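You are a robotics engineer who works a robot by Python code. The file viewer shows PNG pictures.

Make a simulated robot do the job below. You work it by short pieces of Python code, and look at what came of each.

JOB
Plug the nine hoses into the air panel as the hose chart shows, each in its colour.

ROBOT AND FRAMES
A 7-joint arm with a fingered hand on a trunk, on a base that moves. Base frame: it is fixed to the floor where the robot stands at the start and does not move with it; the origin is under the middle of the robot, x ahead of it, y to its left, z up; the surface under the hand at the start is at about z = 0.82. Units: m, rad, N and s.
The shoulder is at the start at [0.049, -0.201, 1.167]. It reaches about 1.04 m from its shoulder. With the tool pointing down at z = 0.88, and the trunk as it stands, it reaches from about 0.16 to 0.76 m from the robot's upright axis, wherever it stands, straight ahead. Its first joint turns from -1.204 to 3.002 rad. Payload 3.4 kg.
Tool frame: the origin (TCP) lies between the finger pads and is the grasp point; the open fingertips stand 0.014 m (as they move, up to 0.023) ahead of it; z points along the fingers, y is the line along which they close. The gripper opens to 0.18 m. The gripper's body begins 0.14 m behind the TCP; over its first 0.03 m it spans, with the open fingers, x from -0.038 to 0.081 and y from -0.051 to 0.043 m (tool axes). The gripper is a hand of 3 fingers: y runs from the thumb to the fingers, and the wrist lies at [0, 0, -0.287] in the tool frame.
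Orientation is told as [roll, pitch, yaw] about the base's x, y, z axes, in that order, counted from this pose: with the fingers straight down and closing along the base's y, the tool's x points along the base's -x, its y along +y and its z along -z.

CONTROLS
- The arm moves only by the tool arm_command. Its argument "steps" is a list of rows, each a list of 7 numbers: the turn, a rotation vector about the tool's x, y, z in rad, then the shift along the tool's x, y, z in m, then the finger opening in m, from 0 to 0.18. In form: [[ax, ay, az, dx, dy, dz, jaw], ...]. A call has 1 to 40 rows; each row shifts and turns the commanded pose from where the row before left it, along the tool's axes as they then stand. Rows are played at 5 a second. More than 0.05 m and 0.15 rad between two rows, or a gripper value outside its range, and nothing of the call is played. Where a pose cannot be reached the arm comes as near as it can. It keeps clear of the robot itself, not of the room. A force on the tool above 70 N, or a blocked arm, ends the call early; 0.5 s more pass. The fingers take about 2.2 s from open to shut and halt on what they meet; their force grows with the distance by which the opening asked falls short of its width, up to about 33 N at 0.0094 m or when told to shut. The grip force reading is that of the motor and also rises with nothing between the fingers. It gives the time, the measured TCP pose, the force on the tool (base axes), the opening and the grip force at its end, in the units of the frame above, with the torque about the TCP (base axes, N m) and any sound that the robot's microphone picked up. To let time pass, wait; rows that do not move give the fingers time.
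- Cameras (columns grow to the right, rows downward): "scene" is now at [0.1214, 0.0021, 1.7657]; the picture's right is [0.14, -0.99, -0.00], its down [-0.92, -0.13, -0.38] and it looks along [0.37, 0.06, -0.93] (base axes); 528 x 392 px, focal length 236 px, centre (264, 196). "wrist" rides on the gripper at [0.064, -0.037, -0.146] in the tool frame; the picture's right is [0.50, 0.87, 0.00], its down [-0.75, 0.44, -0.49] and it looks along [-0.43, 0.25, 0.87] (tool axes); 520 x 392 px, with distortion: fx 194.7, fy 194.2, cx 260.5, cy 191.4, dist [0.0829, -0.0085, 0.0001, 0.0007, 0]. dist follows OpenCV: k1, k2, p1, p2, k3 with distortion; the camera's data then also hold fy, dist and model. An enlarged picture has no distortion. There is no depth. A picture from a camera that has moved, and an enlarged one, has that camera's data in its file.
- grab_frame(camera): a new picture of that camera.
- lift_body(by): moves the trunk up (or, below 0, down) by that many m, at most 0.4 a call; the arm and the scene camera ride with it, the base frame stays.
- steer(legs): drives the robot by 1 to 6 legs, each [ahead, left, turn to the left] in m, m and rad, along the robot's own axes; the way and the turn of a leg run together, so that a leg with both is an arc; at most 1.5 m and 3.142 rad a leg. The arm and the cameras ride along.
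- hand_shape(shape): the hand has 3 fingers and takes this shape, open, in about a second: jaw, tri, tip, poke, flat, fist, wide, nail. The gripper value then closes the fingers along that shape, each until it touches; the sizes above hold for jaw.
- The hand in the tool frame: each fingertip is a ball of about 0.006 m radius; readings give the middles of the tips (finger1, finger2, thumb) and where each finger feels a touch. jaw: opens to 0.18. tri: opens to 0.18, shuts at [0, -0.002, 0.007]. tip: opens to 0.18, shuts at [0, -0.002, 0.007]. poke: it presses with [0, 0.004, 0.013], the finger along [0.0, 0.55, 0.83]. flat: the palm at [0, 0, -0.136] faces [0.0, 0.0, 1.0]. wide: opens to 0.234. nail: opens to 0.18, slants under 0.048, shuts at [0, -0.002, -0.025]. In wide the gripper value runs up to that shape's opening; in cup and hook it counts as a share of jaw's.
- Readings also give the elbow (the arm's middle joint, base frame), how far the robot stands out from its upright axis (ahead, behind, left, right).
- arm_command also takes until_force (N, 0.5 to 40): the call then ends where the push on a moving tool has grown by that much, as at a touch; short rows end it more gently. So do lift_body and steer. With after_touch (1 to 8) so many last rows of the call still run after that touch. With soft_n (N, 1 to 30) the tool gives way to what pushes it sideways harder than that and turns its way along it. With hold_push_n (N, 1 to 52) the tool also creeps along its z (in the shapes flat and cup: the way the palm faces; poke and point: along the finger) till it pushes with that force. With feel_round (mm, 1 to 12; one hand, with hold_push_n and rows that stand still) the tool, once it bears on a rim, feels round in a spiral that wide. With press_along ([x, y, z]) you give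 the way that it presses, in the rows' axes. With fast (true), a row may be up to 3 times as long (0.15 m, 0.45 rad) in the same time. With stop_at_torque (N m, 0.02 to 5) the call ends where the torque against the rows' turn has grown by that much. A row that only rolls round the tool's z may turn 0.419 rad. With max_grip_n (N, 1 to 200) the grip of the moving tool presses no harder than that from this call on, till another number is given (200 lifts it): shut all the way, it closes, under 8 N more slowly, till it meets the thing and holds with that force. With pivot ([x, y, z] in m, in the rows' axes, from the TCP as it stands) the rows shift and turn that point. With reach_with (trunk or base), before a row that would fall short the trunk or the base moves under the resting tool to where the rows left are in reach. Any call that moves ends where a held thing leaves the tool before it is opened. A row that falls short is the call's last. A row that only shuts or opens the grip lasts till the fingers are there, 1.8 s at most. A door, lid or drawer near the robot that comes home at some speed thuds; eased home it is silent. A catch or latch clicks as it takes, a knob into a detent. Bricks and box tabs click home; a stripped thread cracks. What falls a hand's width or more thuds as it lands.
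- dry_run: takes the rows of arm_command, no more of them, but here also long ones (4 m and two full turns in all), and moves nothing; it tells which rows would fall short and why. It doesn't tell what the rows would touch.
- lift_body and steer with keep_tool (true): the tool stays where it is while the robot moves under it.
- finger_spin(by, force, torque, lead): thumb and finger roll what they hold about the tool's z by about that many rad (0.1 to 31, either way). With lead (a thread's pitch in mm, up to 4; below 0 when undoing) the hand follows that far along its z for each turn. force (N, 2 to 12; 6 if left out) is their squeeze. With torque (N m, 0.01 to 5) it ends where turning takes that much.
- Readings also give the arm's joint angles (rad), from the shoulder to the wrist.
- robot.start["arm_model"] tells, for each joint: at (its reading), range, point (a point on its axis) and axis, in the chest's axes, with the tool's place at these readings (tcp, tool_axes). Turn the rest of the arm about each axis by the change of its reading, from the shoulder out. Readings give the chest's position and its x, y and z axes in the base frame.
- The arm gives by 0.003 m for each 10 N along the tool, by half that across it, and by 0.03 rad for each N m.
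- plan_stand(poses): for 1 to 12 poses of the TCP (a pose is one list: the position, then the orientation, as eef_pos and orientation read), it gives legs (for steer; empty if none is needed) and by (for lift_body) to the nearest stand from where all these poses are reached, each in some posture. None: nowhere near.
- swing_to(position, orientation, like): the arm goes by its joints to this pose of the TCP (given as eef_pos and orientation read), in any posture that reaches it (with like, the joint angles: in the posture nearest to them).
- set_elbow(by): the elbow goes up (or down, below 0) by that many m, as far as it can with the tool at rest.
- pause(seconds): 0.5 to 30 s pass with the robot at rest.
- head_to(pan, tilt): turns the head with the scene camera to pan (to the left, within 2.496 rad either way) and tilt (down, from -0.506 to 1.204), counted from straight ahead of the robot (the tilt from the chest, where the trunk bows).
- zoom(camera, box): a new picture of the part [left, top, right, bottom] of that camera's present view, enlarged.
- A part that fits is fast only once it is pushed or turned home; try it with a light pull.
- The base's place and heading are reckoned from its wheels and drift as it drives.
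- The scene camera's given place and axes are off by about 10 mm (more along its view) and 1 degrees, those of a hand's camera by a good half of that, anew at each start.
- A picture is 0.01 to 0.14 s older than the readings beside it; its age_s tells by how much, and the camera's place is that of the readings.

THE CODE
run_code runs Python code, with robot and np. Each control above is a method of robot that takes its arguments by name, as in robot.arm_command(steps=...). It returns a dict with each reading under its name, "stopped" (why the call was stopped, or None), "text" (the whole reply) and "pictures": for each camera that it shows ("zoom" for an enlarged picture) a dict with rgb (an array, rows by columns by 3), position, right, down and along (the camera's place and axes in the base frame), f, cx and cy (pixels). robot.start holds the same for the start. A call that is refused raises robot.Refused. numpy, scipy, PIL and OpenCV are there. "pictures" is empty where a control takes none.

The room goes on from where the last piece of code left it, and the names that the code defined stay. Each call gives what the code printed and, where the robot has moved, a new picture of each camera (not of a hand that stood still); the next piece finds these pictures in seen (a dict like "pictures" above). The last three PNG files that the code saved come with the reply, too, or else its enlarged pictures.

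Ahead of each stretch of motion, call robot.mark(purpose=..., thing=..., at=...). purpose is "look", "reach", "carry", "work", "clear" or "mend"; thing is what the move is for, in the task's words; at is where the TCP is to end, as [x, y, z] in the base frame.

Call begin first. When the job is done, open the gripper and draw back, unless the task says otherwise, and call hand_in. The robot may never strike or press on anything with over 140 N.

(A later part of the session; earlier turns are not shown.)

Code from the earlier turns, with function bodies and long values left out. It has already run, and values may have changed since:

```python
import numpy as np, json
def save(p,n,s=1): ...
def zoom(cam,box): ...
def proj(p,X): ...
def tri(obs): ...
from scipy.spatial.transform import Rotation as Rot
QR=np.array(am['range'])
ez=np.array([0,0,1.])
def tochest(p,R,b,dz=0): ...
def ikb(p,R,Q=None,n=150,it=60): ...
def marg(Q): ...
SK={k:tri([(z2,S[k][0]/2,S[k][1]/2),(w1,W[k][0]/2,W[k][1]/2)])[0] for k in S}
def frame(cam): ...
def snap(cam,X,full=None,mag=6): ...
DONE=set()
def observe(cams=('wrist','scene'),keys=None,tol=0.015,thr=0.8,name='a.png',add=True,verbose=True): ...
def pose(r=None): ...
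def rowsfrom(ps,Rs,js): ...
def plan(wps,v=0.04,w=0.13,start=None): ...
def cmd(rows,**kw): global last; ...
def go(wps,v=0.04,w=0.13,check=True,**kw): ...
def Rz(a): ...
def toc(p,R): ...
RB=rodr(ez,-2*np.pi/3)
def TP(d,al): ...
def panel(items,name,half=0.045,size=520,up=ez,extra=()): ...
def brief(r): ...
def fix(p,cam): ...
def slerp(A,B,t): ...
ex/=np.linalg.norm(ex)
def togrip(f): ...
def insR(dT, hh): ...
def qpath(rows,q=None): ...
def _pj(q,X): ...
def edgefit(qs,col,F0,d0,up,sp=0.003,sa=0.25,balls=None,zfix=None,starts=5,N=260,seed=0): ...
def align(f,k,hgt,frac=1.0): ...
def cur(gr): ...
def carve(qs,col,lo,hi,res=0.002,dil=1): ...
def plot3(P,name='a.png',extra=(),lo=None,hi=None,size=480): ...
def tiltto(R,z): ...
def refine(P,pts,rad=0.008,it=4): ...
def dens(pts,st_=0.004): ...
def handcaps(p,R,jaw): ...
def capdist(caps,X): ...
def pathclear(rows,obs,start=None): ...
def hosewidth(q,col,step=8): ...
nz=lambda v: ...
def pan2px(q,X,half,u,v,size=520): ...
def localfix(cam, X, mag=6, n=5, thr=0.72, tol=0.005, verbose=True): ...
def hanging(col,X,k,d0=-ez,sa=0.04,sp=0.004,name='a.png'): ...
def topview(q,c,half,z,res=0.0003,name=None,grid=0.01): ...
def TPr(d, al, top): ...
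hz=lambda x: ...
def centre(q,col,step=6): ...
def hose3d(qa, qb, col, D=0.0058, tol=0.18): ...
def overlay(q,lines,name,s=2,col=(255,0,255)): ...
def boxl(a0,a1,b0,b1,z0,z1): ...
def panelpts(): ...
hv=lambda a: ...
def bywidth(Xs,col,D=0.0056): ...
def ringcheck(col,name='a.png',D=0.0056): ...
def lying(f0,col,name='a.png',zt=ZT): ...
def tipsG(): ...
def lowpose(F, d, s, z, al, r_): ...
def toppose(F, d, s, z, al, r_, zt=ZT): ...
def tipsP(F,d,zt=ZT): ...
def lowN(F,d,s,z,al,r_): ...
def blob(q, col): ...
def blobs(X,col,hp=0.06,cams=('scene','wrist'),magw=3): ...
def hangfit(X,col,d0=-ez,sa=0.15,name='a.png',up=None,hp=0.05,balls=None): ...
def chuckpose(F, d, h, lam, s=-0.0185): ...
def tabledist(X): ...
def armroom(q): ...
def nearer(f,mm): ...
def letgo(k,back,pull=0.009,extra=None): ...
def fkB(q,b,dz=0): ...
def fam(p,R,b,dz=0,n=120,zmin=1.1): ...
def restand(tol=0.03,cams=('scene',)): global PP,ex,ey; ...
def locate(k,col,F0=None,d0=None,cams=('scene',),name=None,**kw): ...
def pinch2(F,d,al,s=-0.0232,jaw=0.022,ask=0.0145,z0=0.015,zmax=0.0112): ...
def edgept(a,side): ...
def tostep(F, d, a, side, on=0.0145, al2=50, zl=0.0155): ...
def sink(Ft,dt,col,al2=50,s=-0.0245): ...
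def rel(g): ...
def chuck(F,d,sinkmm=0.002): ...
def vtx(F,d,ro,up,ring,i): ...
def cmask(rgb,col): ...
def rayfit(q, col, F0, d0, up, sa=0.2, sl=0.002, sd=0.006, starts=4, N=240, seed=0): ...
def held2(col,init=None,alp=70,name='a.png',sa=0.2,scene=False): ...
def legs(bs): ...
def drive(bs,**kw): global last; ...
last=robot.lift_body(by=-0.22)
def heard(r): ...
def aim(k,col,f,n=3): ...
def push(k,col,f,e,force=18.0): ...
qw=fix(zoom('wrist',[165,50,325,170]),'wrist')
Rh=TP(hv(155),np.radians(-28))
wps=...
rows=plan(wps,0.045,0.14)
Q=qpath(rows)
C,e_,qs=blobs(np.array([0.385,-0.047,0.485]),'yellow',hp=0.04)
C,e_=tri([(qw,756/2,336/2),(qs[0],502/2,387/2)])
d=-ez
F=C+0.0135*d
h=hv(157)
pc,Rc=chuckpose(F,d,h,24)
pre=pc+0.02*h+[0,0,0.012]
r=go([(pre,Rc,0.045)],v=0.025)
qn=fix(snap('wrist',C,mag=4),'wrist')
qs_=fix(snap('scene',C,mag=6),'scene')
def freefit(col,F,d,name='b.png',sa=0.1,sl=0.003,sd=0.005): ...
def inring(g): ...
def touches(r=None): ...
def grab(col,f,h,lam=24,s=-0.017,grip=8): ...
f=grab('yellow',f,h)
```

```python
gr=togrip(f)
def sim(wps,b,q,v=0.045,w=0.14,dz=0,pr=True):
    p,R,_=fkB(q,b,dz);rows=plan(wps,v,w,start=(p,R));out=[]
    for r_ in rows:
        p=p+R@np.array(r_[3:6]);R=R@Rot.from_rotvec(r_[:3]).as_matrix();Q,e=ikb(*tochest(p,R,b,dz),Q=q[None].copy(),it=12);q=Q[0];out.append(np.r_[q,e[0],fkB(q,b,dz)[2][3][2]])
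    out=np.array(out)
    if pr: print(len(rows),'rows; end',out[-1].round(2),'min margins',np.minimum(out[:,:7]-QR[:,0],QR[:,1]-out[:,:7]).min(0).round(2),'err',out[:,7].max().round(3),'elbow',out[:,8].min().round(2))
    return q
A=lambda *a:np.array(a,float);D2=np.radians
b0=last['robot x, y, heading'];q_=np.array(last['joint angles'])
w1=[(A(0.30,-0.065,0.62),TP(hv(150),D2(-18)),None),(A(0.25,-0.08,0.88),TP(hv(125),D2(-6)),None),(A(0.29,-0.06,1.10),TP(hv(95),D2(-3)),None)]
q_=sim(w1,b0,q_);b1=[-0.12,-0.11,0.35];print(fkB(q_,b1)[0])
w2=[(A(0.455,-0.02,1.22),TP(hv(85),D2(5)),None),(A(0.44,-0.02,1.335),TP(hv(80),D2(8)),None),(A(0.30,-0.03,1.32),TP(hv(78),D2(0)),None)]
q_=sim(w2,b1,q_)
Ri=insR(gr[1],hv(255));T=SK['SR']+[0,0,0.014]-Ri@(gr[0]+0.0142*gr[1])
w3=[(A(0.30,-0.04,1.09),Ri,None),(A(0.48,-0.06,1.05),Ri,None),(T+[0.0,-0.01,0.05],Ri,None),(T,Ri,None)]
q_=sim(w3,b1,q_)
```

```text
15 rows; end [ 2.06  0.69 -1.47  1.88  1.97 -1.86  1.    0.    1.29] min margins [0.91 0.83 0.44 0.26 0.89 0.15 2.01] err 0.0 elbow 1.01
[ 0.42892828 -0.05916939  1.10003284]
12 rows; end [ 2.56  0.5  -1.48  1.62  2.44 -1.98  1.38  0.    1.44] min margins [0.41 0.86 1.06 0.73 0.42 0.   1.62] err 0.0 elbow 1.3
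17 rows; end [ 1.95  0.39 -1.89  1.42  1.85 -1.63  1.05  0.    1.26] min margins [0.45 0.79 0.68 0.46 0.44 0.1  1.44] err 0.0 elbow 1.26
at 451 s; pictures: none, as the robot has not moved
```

```python
def gok(wps,v=0.04,w=0.13,check=True,**kw):
    r=go(wps,v,w,check,**kw)
    if r['stopped']: brief(r);raise RuntimeError('stopped')
    return r
robot.mark(purpose='carry',thing='yellow hose, lifted clear of the panel',at=[0.44,-0.02,1.35])
r=gok(w1,0.045,0.14)
drive([b1])
w2=[(A(0.46,-0.01,1.22),TP(hv(85),D2(10)),None),(A(0.45,-0.01,1.355),TP(hv(80),D2(18)),None)]
r=gok(w2,0.035,0.14);brief(r)
q=snap('scene',np.array([0.45,-0.08,1.0]),mag=2.5);save(q,'a.png',2)
```

```text
went 15 rows; err mm [-0.9  2.6 -0.4] deg [ 0.1 -0.1 -0.3] F [0.0, 1.3, -0.8] stop None q [2.133, 0.682, -1.538, 1.888, 2.016, -1.815, 0.993]
base [-0.1153, -0.1098, 0.348] None tcp [0.4298, -0.0579, 1.0988] g 7.9 0.0135
went 8 rows; err mm [-3.1 -1.   1.9] deg [-0.   0.  -0.2] F [-1.2, 0.4, -0.9] stop None q [2.426, 0.524, -1.407, 1.316, 2.171, -1.892, 1.045]
  p [0.4469, -0.011, 1.3569] F [-1.2, 0.4, -0.9] T [0.01, -0.01, -0.03] w 0.0118 g 7.4
  tipsG [[0.4, -11.2, 7.0], [12.0, 6.0, 6.4], [-10.1, 5.5, 7.1]]
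  touchG [[1.2, -7.5, 8.1], [8.5, 4.5, 6.5], [-6.6, 5.2, 5.5]]
at 459 s; pictures: scene, wrist, a.png
```

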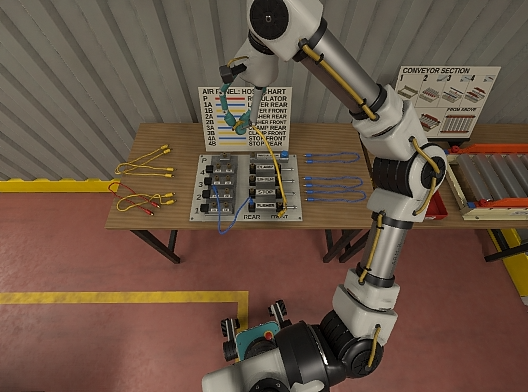

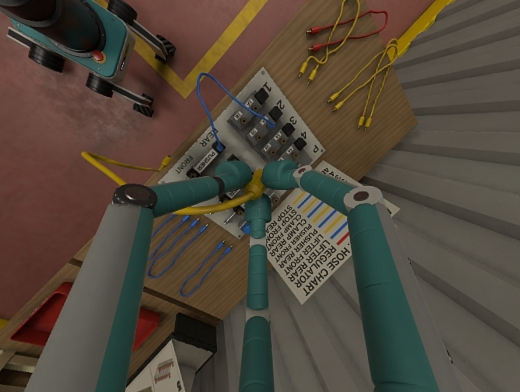

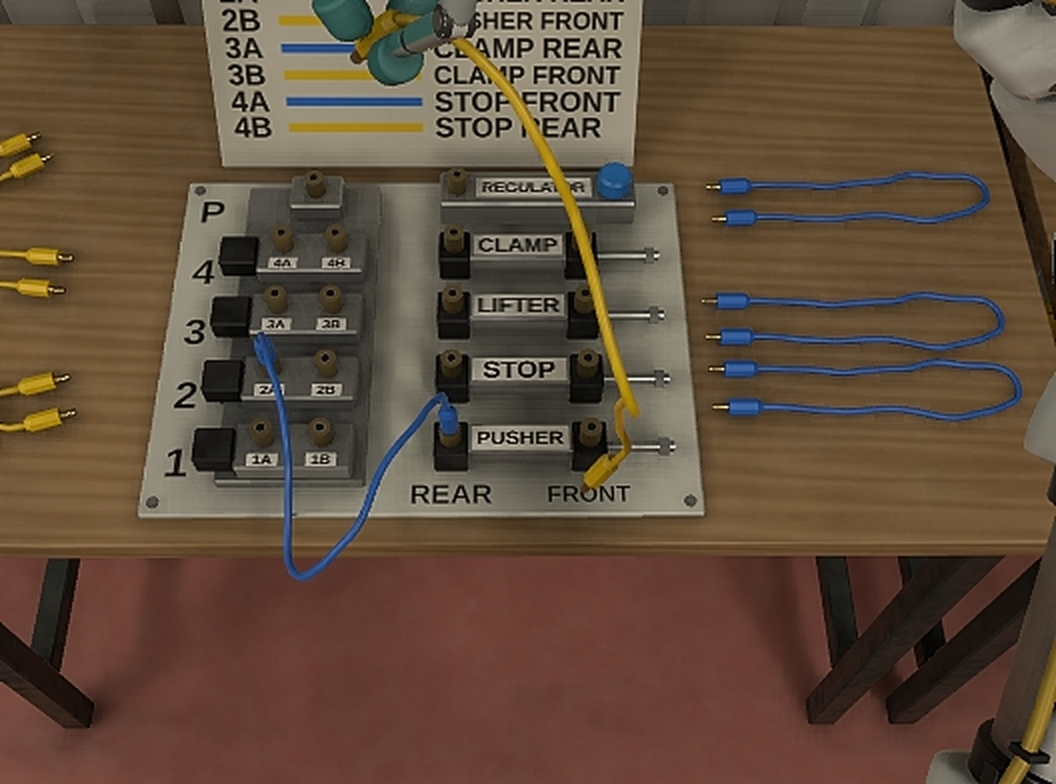

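```python
k='SR';Ri=insR(gr[1],hv(255));T=SK[k]+[0,0,0.014]-Ri@(gr[0]+0.0142*gr[1])
w3=[(A(0.33,-0.03,1.32),TP(hv(78),D2(8)),None,0.025),(A(0.31,-0.04,1.12),Ri,None),(A(0.48,-0.06,1.06),Ri,None),(T+[0.0,-0.01,0.05],Ri,None),(T,Ri,None)]
robot.mark(purpose='carry',thing='yellow hose over the front edge, plug to STOP REAR',at=T.tolist())
r=gok(w3,0.04,0.14);brief(r)
f=held2('yellow',init=cur(gr),scene=True,name='b.png')
def sockoff(k,tol=0.006):
    keys=sorted([a for a in SK if a not in DONE],key=lambda a:np.linalg.norm(SK[a]-SK[k]))[:9]
    o=observe(cams=('wrist',),keys=keys,tol=tol,thr=0.66,name=None,verbose=False,add=False)
    if not o: print('no sockets seen');return np.zeros(3)
    E=np.array([o[a]-SK[a[1]] for a in o]);w=np.array([1/(0.03+np.linalg.norm(SK[a[1]]-SK[k]))**2 for a in o]);med=np.median(E,0);ok=np.linalg.norm(E-med,axis=1)<0.0012
    if not ok.any(): ok[:]=True
    e=(E[ok]*w[ok,None]).sum(0)/w[ok].sum();print('socket offset mm',(e*1000).round(1),[a[1] for a in o],ok.astype(int));return e
e=sockoff(k,0.012);print('tip off mm',((f[0]+0.0142*f[1]-SK[k]-e)*1000).round(1))
save(snap('scene',np.array([0.45,-0.08,0.85]),mag=3),'a.png',2)
```

```text
went 20 rows; err mm [ 4.3  1.3 -2.8] deg [ 0.2 -0.1  0.1] F [-0.9, -0.2, -1.3] stop None q [1.957, 0.382, -1.901, 1.419, 1.861, -1.627, 1.058]
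  p [0.5437, -0.0164, 0.9296] F [-0.9, -0.2, -1.3] T [-0.01, -0.04, -0.02] w 0.0118 g 8.3
  tipsG [[-1.4, -8.4, 5.3], [12.0, 6.0, 6.4], [-10.1, 5.5, 7.1]]
  touchG [[0.1, -6.0, 7.8], [8.2, 4.2, 6.9], [-6.4, 5.4, 5.9]]
scores [16.3, 16.0, 15.8, 15.8] ang [0.  0.5 0.9 0.3] k 0.958 | tilt 11.5 G: F [ 5.9 -4.1 28.4] alpha 67.2 side 5.3 ball dist [14.   8.3 13.8] ball s [-20.2 -23.5 -24.7]

socket offset mm [ 2.7 -0.5  0. ] ['LR', '2B', '3B'] [1 1 1]
tip off mm [8.4 1.6 6.9]
at 467 s; pictures: scene, wrist, b.png, a.png
```

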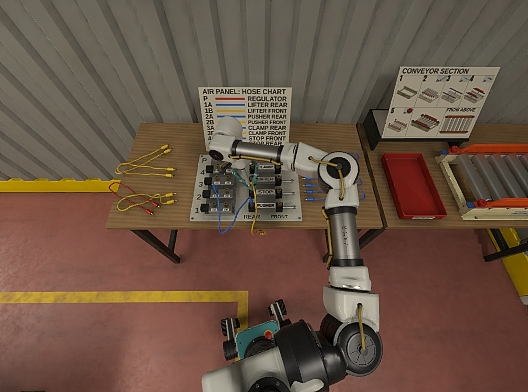

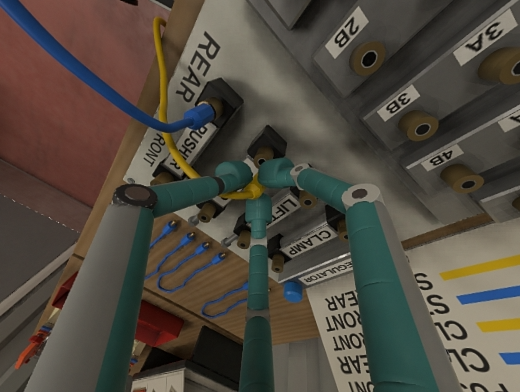

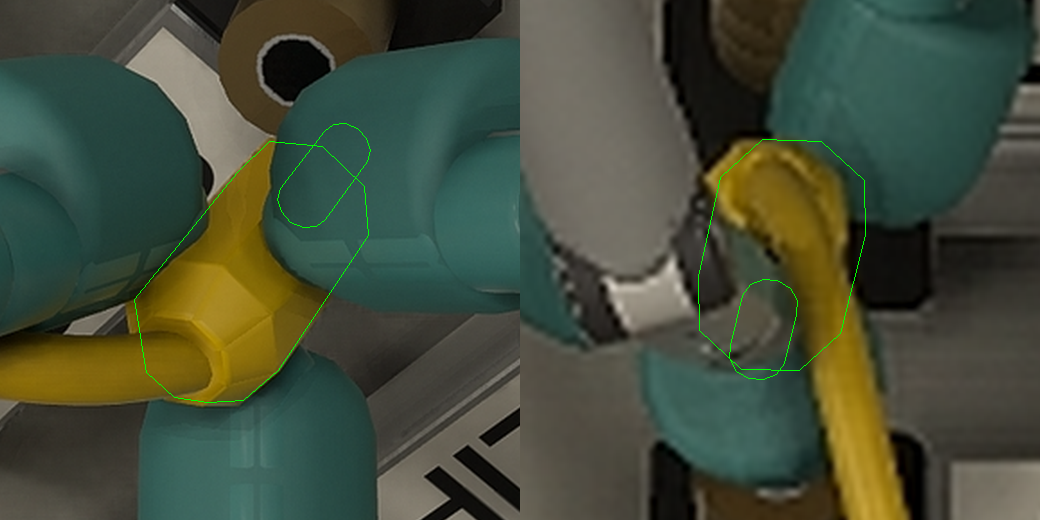

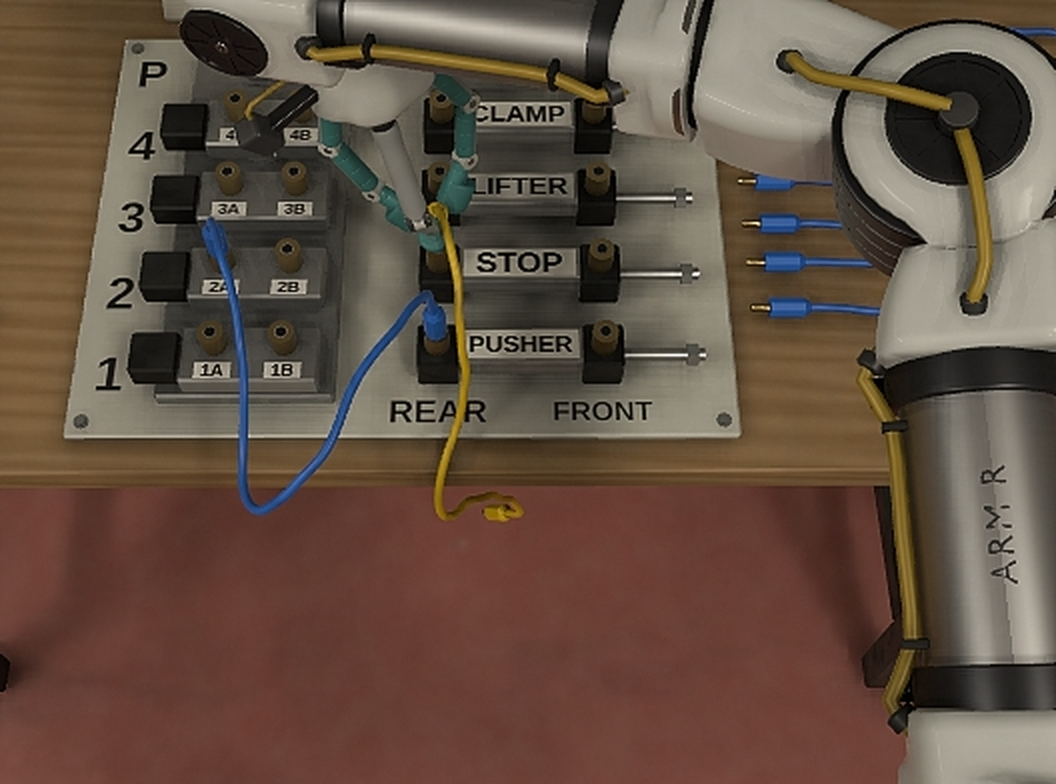

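```python
def aim(k,col,f,e,n=2,h0=0.005):
    for i in range(n):
        T,R2,gr=align(f,k,h0);T=T+e
        r=gok([(T,R2,None)],v=0.012,w=0.1,check=False)
        f=held2(col,init=cur(gr),name='b.png',sa=0.12);e=sockoff(k);off=f[0]+0.0142*f[1]-SK[k]-e;tilt=np.degrees(np.arccos(-f[1][2]));print('tip off mm',(off*1000).round(1),tipsG()[:,:2].round(4).tolist())
        if last['gripper_width']<0.006: raise RuntimeError('lost')
        if tilt<6 and np.linalg.norm(off[:2])<0.004: break
    T,R2,gr=align(f,k,-0.009);T=T+e;p,R=pose()
    r=go([(np.r_[T[:2],p[2]-0.001],R2,None),(T,R2,None)],v=0.002,until_force=4.0,check=False);brief(r)
    if last['gripper_width']<0.006: raise RuntimeError('lost')
    f=held2(col,init=cur(gr),sa=0.12,scene=True);off=f[0]+0.0142*f[1]-SK[k]-e;print('tip off mm',(off*1000).round(1))
    return f,off,e
robot.mark(purpose='work',thing='yellow hose plug into STOP REAR',at=(SK[k]+[0,0,0.025]).tolist())
f,off,e=aim(k,'yellow',f,e)
if off[2]<-0.003 and np.linalg.norm(off[:2])<0.003: r=push(k,'yellow',f,e)
```

```text
went 3 rows; err mm [-2.1  1.   1.8] deg [0.  0.1 0.2] F [-0.2, -0.2, -0.1] stop None q [1.89, 0.216, -1.899, 1.115, 1.93, -1.826, 0.925]
scores [12.3, 11.8, 11.7, 11.4] ang [0.  4.9 2.7 4. ] k 0.96 | tilt 5.1 G: F [ 6.6 -2.2 25.2] alpha 71.0 side 8.7 ball dist [15.   9.1 13.6] ball s [-17.3 -18.3 -21.9]

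socket offset mm [ 3.1 -1.3  0. ] ['LR', '2B', 'SF', '3B'] [1 1 1 1]
tip off mm [-1.1 -0.2 10.7] [[-0.0028, -0.0096], [0.0127, 0.0058], [-0.0101, 0.0055]]
went 11 rows; err mm [ 0.1 -2.9  3.3] deg [ 0.   0.2 -0.2] F [-0.2, 0.0, -3.8] stop stopped in row 11: the force on the tool changed by as much as was asked; the commanded pose now lies on the row's line, as far along as the tool got q [1.876, 0.264, -1.89, 1.131, 1.957, -1.772, 0.88]
  p [0.5421, -0.0168, 0.9143] F [-0.2, 0.0, -3.8] T [0.03, -0.01, -0.02] w 0.0116 g 8.0
  tipsG [[-3.5, -8.1, 6.0], [12.7, 5.8, 7.4], [-10.1, 5.5, 7.1]]
  touchG [[-0.8, -5.2, 8.2], [8.8, 3.5, 6.7], [-7.1, 5.4, 5.8]]
  > stopped in row 11: the force on the tool changed by as much as was asked; the commanded pose now lies on the row's line, as far along as the tool got
scores [10.7, 9.2, 8.9, 8.3] ang [0.  2.  3.1 1.6] k 0.963 | tilt 4.2 G: F [ 5.4 -4.4 27.8] alpha 68.0 side 5.5 ball dist [13.6  9.6 13.3] ball s [-19.6 -21.9 -24.3]
tip off mm [-1.5 -0.3 -8.3]
went 8 rows; err mm [0.1 0.8 8.7] deg [-0.   0.1  0.1] F [0.2, -0.6, 13.6] stop None q [1.859, 0.253, -1.887, 1.11, 1.944, -1.768, 0.873]
  p [0.5424, -0.0146, 0.9091] F [0.2, -0.6, 13.6] T [-0.08, -0.01, 0.02] w 0.0126 g 7.9
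  tipsG [[-3.9, -7.1, 4.1], [10.7, 7.8, 6.8], [-10.1, 5.5, 7.1]]
  touchG [[-1.9, -3.5, 6.7], [7.8, 5.3, 7.1], [-6.8, 4.8, 5.8]]
went down mm 5.2 of 5.9
at 474 s; pictures: scene, wrist, b.png, a.png
```

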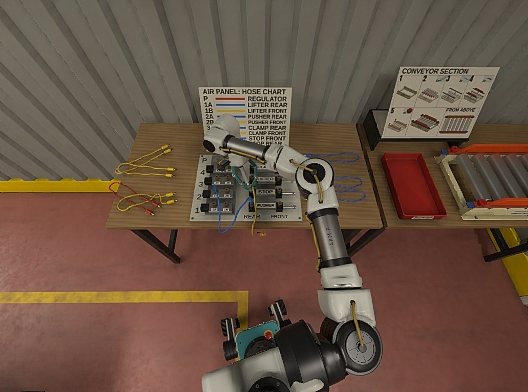

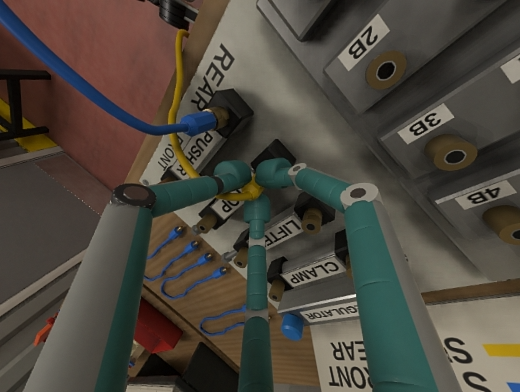

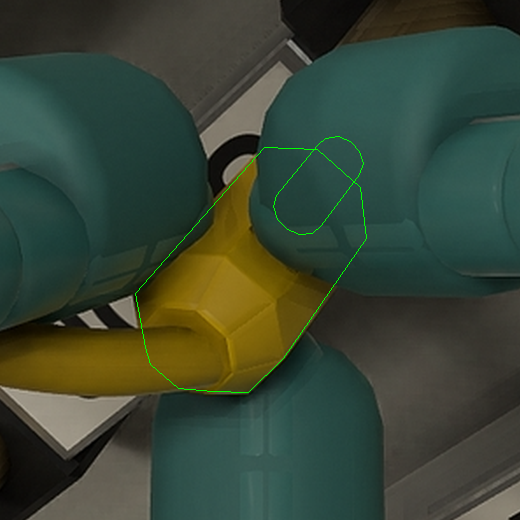

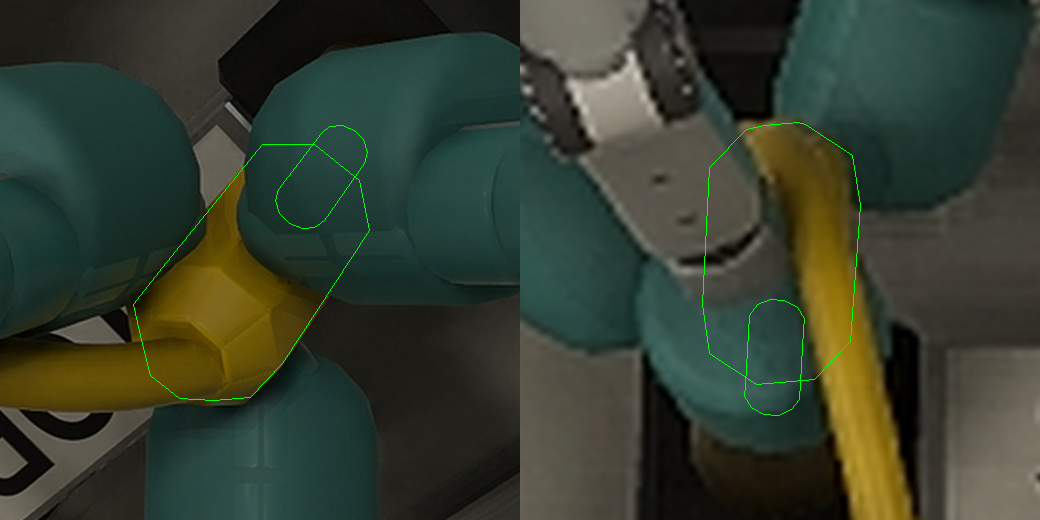

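```python
p,R=pose()
r=cmd(rowsfrom([p+[0,0,-0.0015*i] for i in range(7)],[R]*7,[0]*7),until_force=10.0);brief(r);print('down mm',round((p-pose()[0])[2]*1000,1))
f=held2('yellow',init=f[:2],scene=True)
```

```text
p [0.5423, -0.0139, 0.9027] F [0.4, 1.6, 16.7] T [-0.06, -0.01, 0.02] w 0.0137 g 8.2
  tipsG [[-4.7, -4.9, 4.2], [10.5, 7.3, 7.0], [-11.5, 6.2, 6.7]]
  touchG [[-1.5, -3.3, 7.5], [7.3, 6.5, 7.1], [-7.2, 5.7, 6.1]]
  > heard: snap
down mm 6.4
scores [14.9, 14.7, 14.7, 14.5] ang [0.  0.2 0.  0.5] k 0.96 | tilt 1.6 G: F [ 5.5  0.6 23.1] alpha 72.8 side 8.2 ball dist [13.4  7.6 14.3] ball s [-17.7 -16.5 -19.6]
at 475 s; pictures: scene, wrist, a.png
```

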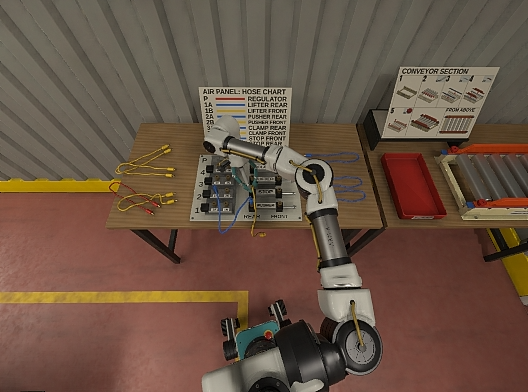

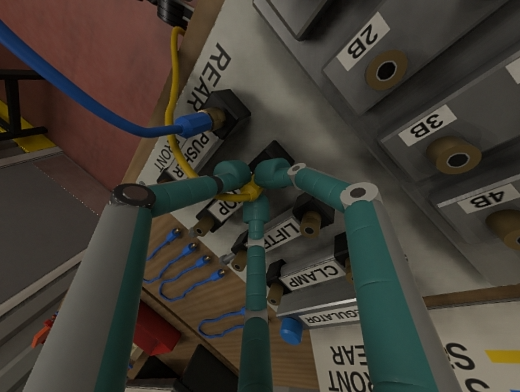

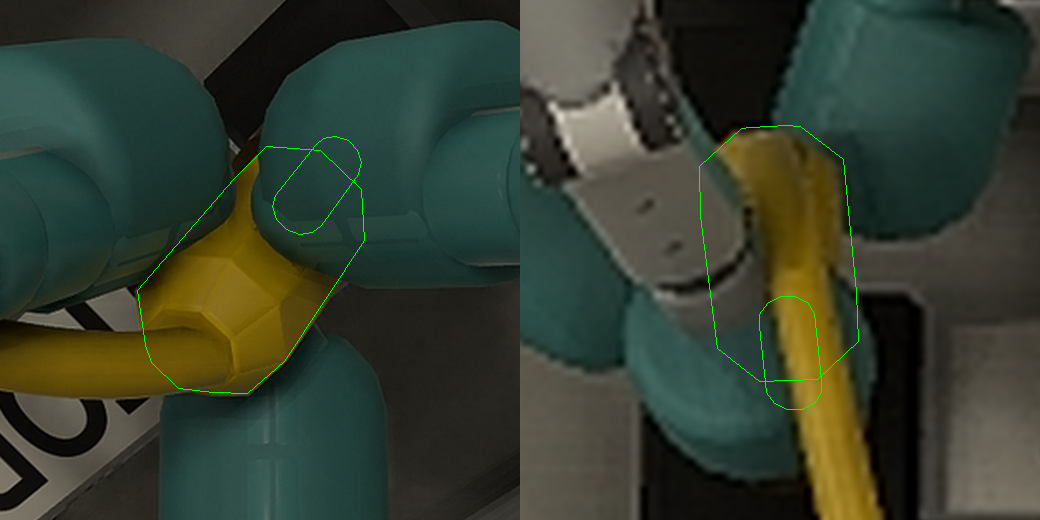

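```python
r=letgo('SR',0.03*hv(75),pull=0.014,extra=[(A(0.56,0.0,1.04),TP(hv(110),D2(-10)),0.045),(A(0.50,-0.08,1.07),TP(hv(180),D2(-10)),0.045)]);PP=panelpts()
restand(cams=('wrist','scene'),tol=0.012)
drive([[-0.25,-0.11,0.35]])
save(frame('wrist'),'a.png',2);save(snap('scene',np.array([0.40,-0.04,0.75]),mag=4),'b.png',2)
```

```text
pull: F [-0.2, 0.1, -3.8] rose mm 3.0 ['mean force: [-0.09, 0.27, -1.71]']
went 17 rows; err mm [-0.7 -1.4 -0.6] deg [-0.2 -0.1 -0. ] F [0.9, 0.0, 0.4] stop None q [2.11, 0.782, -1.641, 1.944, 1.777, -1.672, -0.593]
wrist P [1.9 0.2] 0.8 | wrist 2B [ 2.  -0.4] 0.76 | wrist 1A [ 1.9 -0.6] 0.77 | wrist 1B [ 1.9 -0.5] 0.79 | wrist REG [2.3 0.3] 0.8 | wrist CR [2.4 0. ] 0.8 | wrist CF [ 2.7 -0.1] 0.83 | wrist LR [ 2.4 -0.1] 0.78 | wrist LF [ 2.7 -0.2] 0.82 | scene P [ 2.2 -1.2] 0.88 | scene 4A [ 2.1 -1.3] 0.83 | scene 4B [ 2.1 -1.4] 0.83 | scene 3A [ 2.  -1.5] 0.81 | scene 3B [ 2.1 -1.5] 0.8 | scene 2B [ 2.2 -1.7] 0.78 | scene 1A [ 2.1 -1.7] 0.8 | scene 1B [ 2.2 -1.8] 0.77 | scene LR [ 2.4 -1.5] 0.8 | scene LF [ 2.7 -1.5] 0.82 | scene SF [ 2.7 -1.6] 0.81 | scene PF [ 2.7 -1.7] 0.79 | 
rms mm 0.049 max 0.2 cal [[ 2.3 -4.1  6.6  6.6  3.6  4.3]
 [-0.4  1.2  3.3 -4.1 10.6 -5.8]] sd wrist [0.4 0.4 0.7 0.5 0.6 0.8] stands [[ 6.7 -2.3 -7.6]
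 [ 6.1  0.3 -3.1]
 [ 5.9  0.4 -3.3]
 [ 6.   0.3 -3.5]
 [ 6.8 -1.  -5.3]
 [ 1.6 -3.  -6.6]
 [-2.2  0.4 -2.7]] sd sock [0.44 0.66 0.68]
panel shift mm [ 2.2 -0.4] deg 0.16 21
base [-0.2542, -0.1118, 0.349] None tcp [0.3633, -0.0826, 1.0689] g 0.0 0.0442
at 483 s; pictures: scene, wrist, a.png, b.png
```

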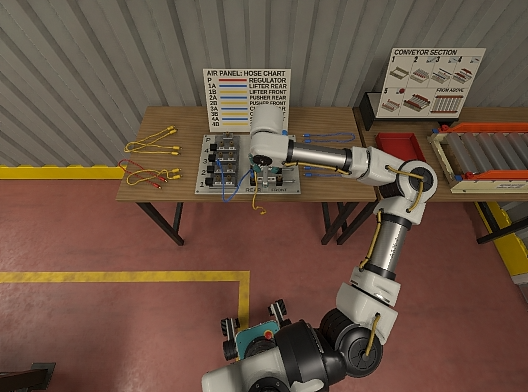

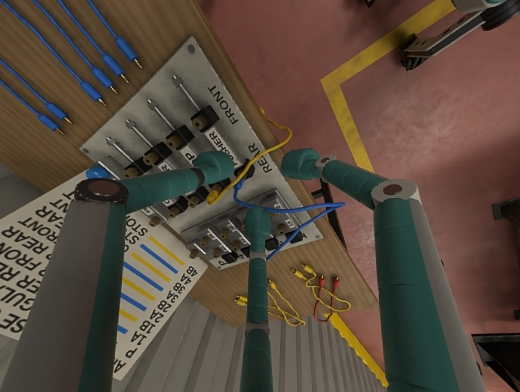

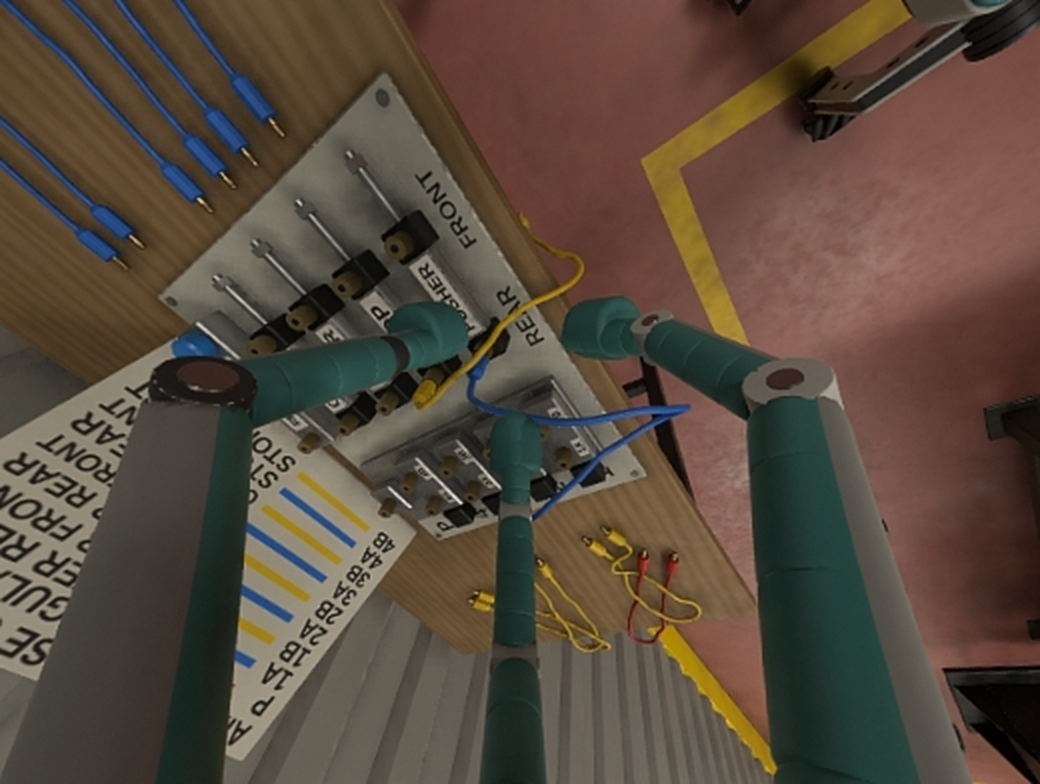

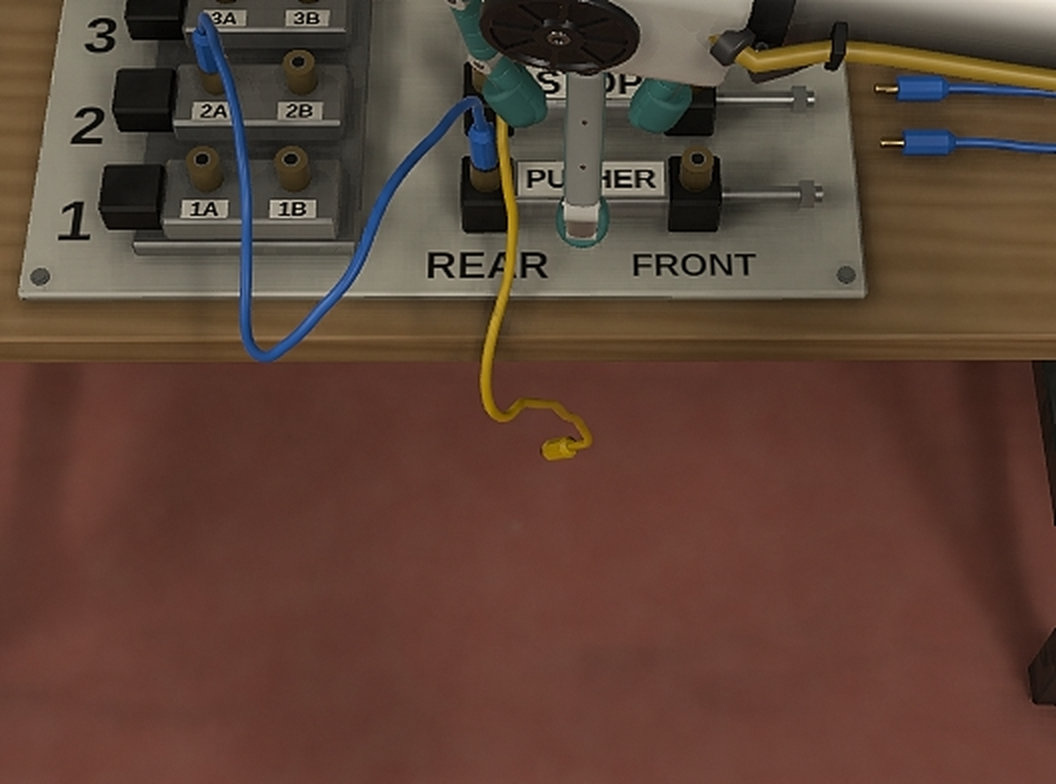

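```python
qa=fix(zoom('wrist',[225,80,305,140]),'wrist');qb=fix(snap('scene',np.array([0.40,-0.08,0.6]),mag=6),'scene')
u,v,_=blob(qb,'yellow');C,e_=tri([(qa,(261.5-225)*6.5,(109-80)*6.5),(qb,u,v)]);print(C,e_)
Rh=TP(hv(170),D2(-25))
wps=[(A(0.24,-0.04,0.99),TP(hv(178),D2(0)),None),(A(0.215,-0.02,0.80),TP(hv(172),D2(-8)),None),(C+[-0.11,0.0,0.0],Rh,None)]
robot.mark(purpose='reach',thing='yellow hose plug, hanging',at=C.tolist())
r=gok(wps,0.045,0.14);print(r['elbow'],armroom(r['joint angles']))
qn=fix(snap('wrist',C,mag=3),'wrist');qs_=fix(snap('scene',C,mag=6),'scene')
panel([(q,[],C) for q in (qn,qs_,qa)],'a.png',half=0.06,up=-ex,extra=[C])
```

```text
[ 0.44972711 -0.07260892  0.55003183] [np.float64(0.003476053949136458), np.float64(0.0034760539491365257)]
went 16 rows; err mm [-0.1 -1.5  2.4] deg [-0.1 -0.1  0.1] F [0.9, -0.8, 0.5] stop None q [1.297, 0.562, -2.178, 1.759, 0.562, -1.147, 0.164]
[0.2137, -0.3519, 1.0263] [0.197, 0.106, 0.059]
at 487 s; pictures: scene, wrist, a.png
```

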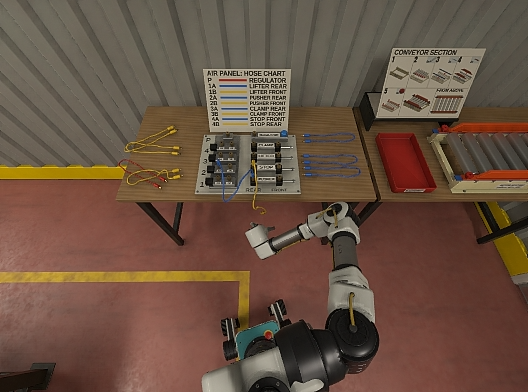

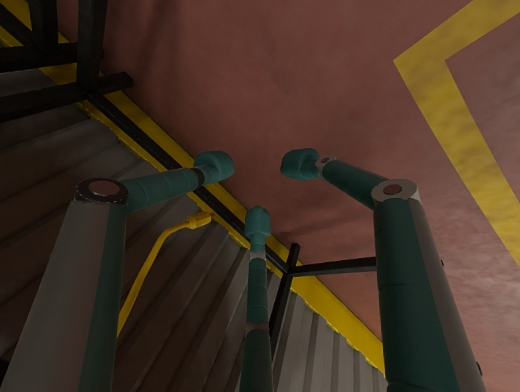

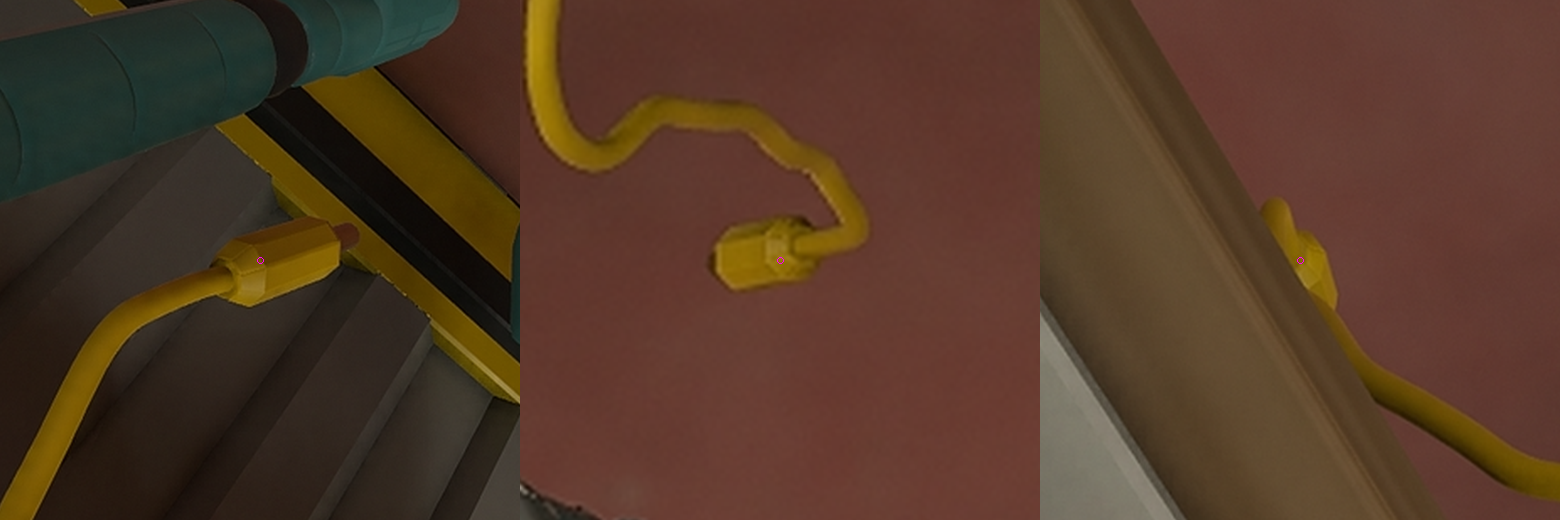

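```python
def unp_(q,X,half,u,v,size=520):
    hp=half*q['f']/((X-q['position'])@q['along']);s=size/(2*hp);c=proj(q,X);return (q,c[0]+(u-size/2)/s,c[1]+(v-size/2)/s)
Xr,e1=tri([unp_(qn,C,0.06,222,280),unp_(qs_,C,0.06,275,245)]);Xt,e2=tri([unp_(qn,C,0.06,354,235),unp_(qs_,C,0.06,192,265)]);d=nz(Xt-Xr);print(Xr,Xt,e1,e2,np.linalg.norm(Xt-Xr),d)
f=edgefit([qn,qs_],'yellow',(Xr+Xt)/2+0.008*d,d,-ex,sp=0.002,sa=0.08,starts=3);print(f)
panel([(q,[f],C) for q in (qn,qs_)],'a.png',half=0.04,up=-ex)
qn2=fix(zoom('wrist',[60,170,260,320]),'wrist');qs2=fix(snap('scene',np.array([0.42,-0.05,0.68]),mag=6),'scene')
Py=carve([qn2,qs2],'yellow',(0.3,-0.16,0.5),(0.52,0.02,0.83),res=0.002,dil=1);plot3(Py,'b.png',lo=(0.25,-0.22,0.48),hi=(0.55,0.08,0.85),extra=[[f[0]+0.014*f[1],f[0]-0.031*f[1]]])
```

```text
[ 0.44914526 -0.07632226  0.55985725] [ 0.46058992 -0.05565492  0.52171328] [np.float64(0.00020496071728051376), np.float64(0.00020496071728049736)] [np.float64(0.000696799375892506), np.float64(0.0006967993758924931)] 0.044867378714160015 [ 0.25507754  0.4606317  -0.85014933]
scores [np.float64(11.2), np.float64(10.7), np.float64(10.6)] tip spread mm [0.  0.1 0.1] ang [0. 0. 0.]
(array([ 0.458027  , -0.06215665,  0.53323994]), array([ 0.29140942,  0.45785815, -0.8399086 ]), np.float64(0.12335732965534549))
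at 487 s; pictures: a.png, b.png
```

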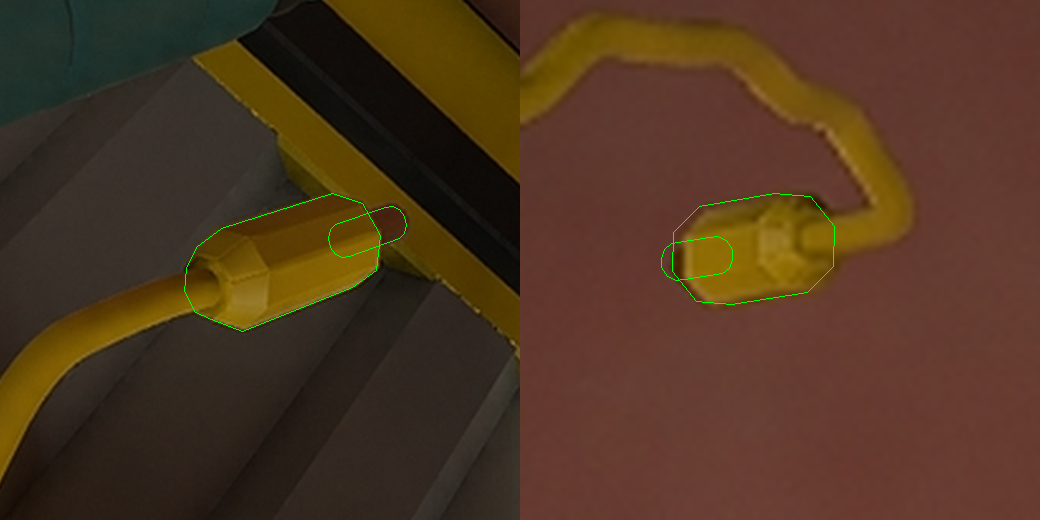

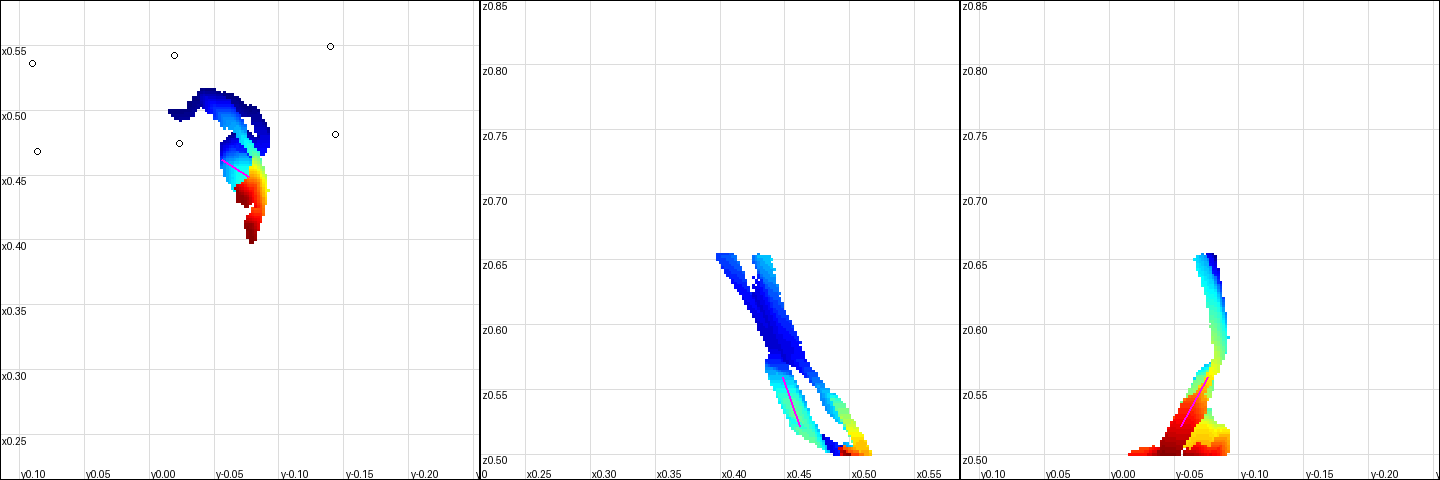

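```python
def chuckpose(F,d,h,lam,s=-0.0185,roll=0):
    h=nz(h-(h@d)*d);la=np.radians(lam);z=np.cos(la)*d-np.sin(la)*h;y=-(np.cos(la)*h+np.sin(la)*d);RG=np.c_[np.cross(y,z),y,z]
    return F+s*d-RG@np.array([0,0.001*(lam/28)**2,0.007]),RG@Rz(np.radians(roll))@RB
def choose(f,Hs,azs=range(120,261,15),lams=(15,22),rolls=(-45,-30,-15,0,15,30,45),n=8):
    out=[];q=np.array(last['joint angles'])
    for az in azs:
        for lam in lams:
            for ro in rolls:
                pc,Rc=chuckpose(f[0],f[1],hv(az),lam,-0.017,ro);cl=capdist(handcaps(pc,Rc,0.03),Hs).min()
                Q,e_=ikb(*toc(pc,Rc),Q=q[None].copy(),it=25);ar=min(armroom(Q[0]))
                u=(Rc@RB.T).T@(Hs[np.argmin(abs(np.linalg.norm(Hs-pc,axis=1)-0.08))]-pc);gap=np.degrees(np.arctan2(u[0],u[1]))
                if e_[0]<1e-3: out.append((min(cl,0.014)*1000+min(ar,0.045)*300+min(marg(Q[0]),0.3)*20-abs(gap)*0.06-abs(ro)*0.03,az,lam,ro,cl*1000,ar*1000,marg(Q[0]),gap,Q[0][6]))
    out.sort(reverse=True);print(np.array(out[:n]).round(1));return out
Hs=dens([f[0]-0.045*f[1],(0.44,-0.089,0.59),(0.425,-0.072,0.65),(0.40,-0.05,0.72),(0.365,-0.03,0.77),(0.385,-0.03,0.825)])
o=choose(f,Hs)
```

```text
[[ 26.  210.   22.  -30.   15.2  23.    0.6   0.7   0.5]
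 [ 25.8 195.   22.  -30.   15.2  24.    0.5   8.6   0.3]
 [ 25.5 210.   22.  -15.   17.2  23.    0.8  15.7   0.6]
 [ 25.4 195.   22.  -45.   13.9  24.    0.3  -6.4   0.2]
 [ 25.3 195.   22.  -15.   17.2  24.    0.6  23.6   0.5]
 [ 25.1 210.   22.    0.   19.6  23.    1.   30.7   0.7]
 [ 24.6 210.   22.  -45.   13.9  23.    0.4 -14.3   0.3]
 [ 24.2 180.   22.  -45.   13.9  19.    0.3   0.6   0.1]]
at 487 s; pictures: none, as the robot has not moved
```

```python
def grab(col,f,h,lam=24,roll=0,s=-0.016,grip=8):
    pc,Rc=chuckpose(f[0],f[1],h,lam,s,roll);RG=Rc@RB.T
    robot.mark(purpose='reach',thing=col+' hose plug, hanging',at=pc.tolist())
    r=gok([(pc-0.020*RG[:,1]-0.016*RG[:,2],Rc,0.042)],v=0.025);print(r['elbow'],armroom(r['joint angles']))
    g=freefit(col,f[0],f[1],name='c.png',sa=0.08,sl=0.003,sd=0.003)
    if np.linalg.norm(g[0]-f[0])>0.009: print('moved');return None
    f=g
    for i in range(3):
        pc,Rc=chuckpose(f[0],f[1],h,lam,s,roll)
        r=gok([(pc,Rc,0.030)],v=0.01,check=False)
        g=freefit(col,f[0],f[1],sa=0.05,sl=0.002,sd=0.002);z_=pose()[1][:,2];f=(g[0]-0.5*((g[0]-f[0])@z_)*z_,nz(f[1]+g[1]),g[2]);o,sx=inring(f)
        if np.linalg.norm(o-[0,0.001])<0.003 and abs(sx-s)<0.003: break
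    else: return None
    r=cmd([[0,0,0,0,0,0,0.0]],max_grip_n=grip);brief(r)
    return held2(col,init=f[:2])
f0=f;f=grab('yellow',f0,hv(205),27,-25)
```

```text
went 8 rows; err mm [ 1.1  1.1 -1.2] deg [-0.   0.2  0.1] F [-0.6, -0.7, 0.0] stop None q [0.998, 0.791, -2.018, 1.265, -1.056, -0.518, 0.475]
[0.1535, -0.4441, 0.9761] [0.207, 0.09, 0.062]
scores [15.7, 15.6, 15.6] ang [0.  0.1 0.2] F [ 0.4559 -0.0632  0.534 ] d [ 0.26  0.48 -0.84] moved [-2.1 -1.1  0.8]
went 3 rows; err mm [-0.6  0.1  0.3] deg [0.  0.  0.1] F [0.9, -0.6, 0.0] stop None q [1.047, 0.78, -2.025, 1.241, -1.079, -0.44, 0.548]
scores [-0.2, -0.5, -3.1] ang [0.  0.7 4.7] F [ 0.4568 -0.0618  0.5328] d [ 0.23  0.48 -0.85] moved [ 0.9  1.4 -1.2]
axis in tip plane [-0.9  1.6] s -17.8 [ 0.21 -0.42  0.88]
  p [0.4462, -0.0744, 0.5511] F [0.2, -0.3, 0.0] T [-0.02, -0.01, 0.01] w 0.0119 g 8.0
  tipsG [[-0.6, -10.8, 6.7], [10.9, 6.1, 6.5], [-9.9, 5.1, 5.4]]
  > mean force: [-0.04, 0.07, 0.2]
  touchG [[0.8, -7.0, 7.7], [7.2, 4.4, 6.4], [-6.4, 4.7, 5.9]]
scores [12.1, 12.1, 11.6, 2.0] ang [0.  0.1 0.4 9. ] k 0.988 | tilt 35.9 G: F [-0.2 -6.5 21. ] alpha 70.0 side 4.1 ball dist [ 8.9 14.1 10. ] ball s [-12.  -17.1 -19.3]
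at 492 s; pictures: scene, wrist, c.png, b.png, a.png
```

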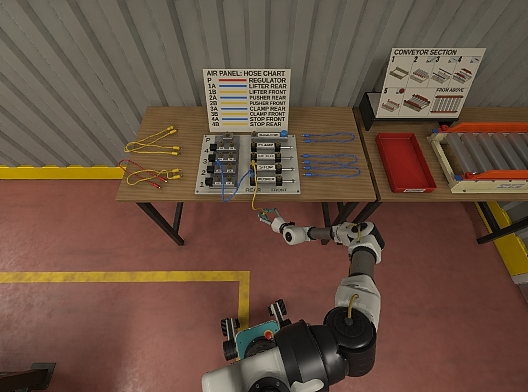

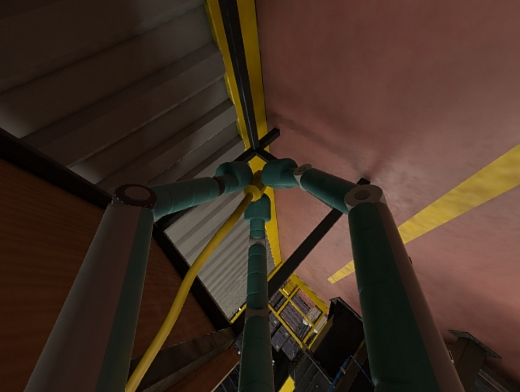

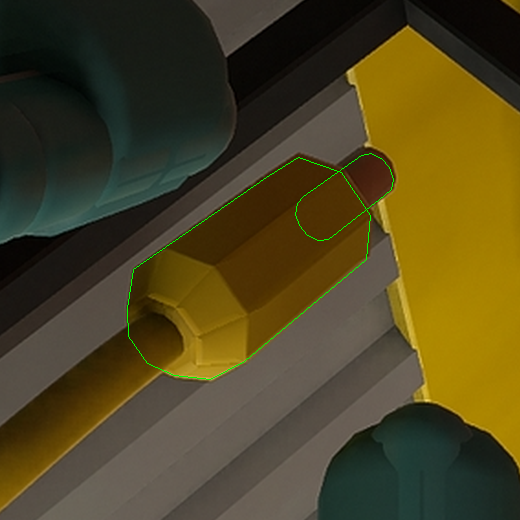

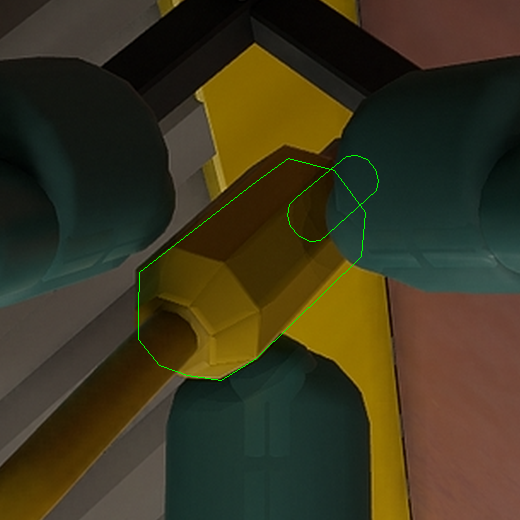

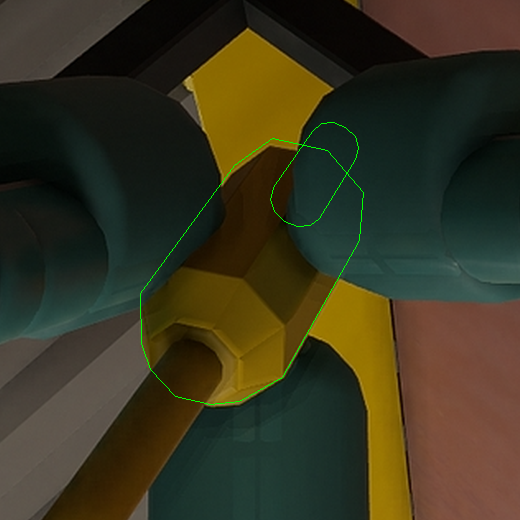

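```python
gr=togrip(f);k='4B';b0=last['robot x, y, heading'];q_=np.array(last['joint angles']);p,R=pose()
w1=[(A(0.35,-0.09,0.61),slerp(R,TP(hv(175),D2(-25)),0.5) if False else Rot.from_rotvec(0.5*Rot.from_matrix(TP(hv(175),D2(-25))@R.T).as_rotvec()).as_matrix()@R,None),(A(0.265,-0.08,0.76),TP(hv(160),D2(-15)),None),(A(0.255,-0.08,0.97),TP(hv(125),D2(-3)),None),(A(0.33,-0.06,1.18),TP(hv(85),D2(10)),None)]
q_=sim(w1,b0,q_);b1=[0.0,0.02,0.35];print(fkB(q_,b1)[0])
Ri=insR(nz(gr[1]+A(0,0,0.35)),hv(245));T=SK[k]+[0,0,0.02]-Ri@(gr[0]+0.0142*gr[1])
w2=[(T+[-0.01,-0.005,0.12],Ri,None),(T,Ri,None)]
q_=sim(w2,b1,q_)
```

```text
19 rows; end [ 2.07  0.74 -1.31  1.73  1.99 -1.85  1.04  0.    1.29] min margins [0.9  1.14 0.39 0.22 0.87 0.15 1.96] err 0.0 elbow 1.0
[0.58416867 0.07249643 1.18003505]
7 rows; end [ 1.78  0.4  -1.63  1.26  1.75 -1.84  1.12  0.    1.21] min margins [0.92 0.79 0.94 0.9  0.92 0.   1.88] err 0.0 elbow 1.21
at 492 s; pictures: none, as the robot has not moved
```

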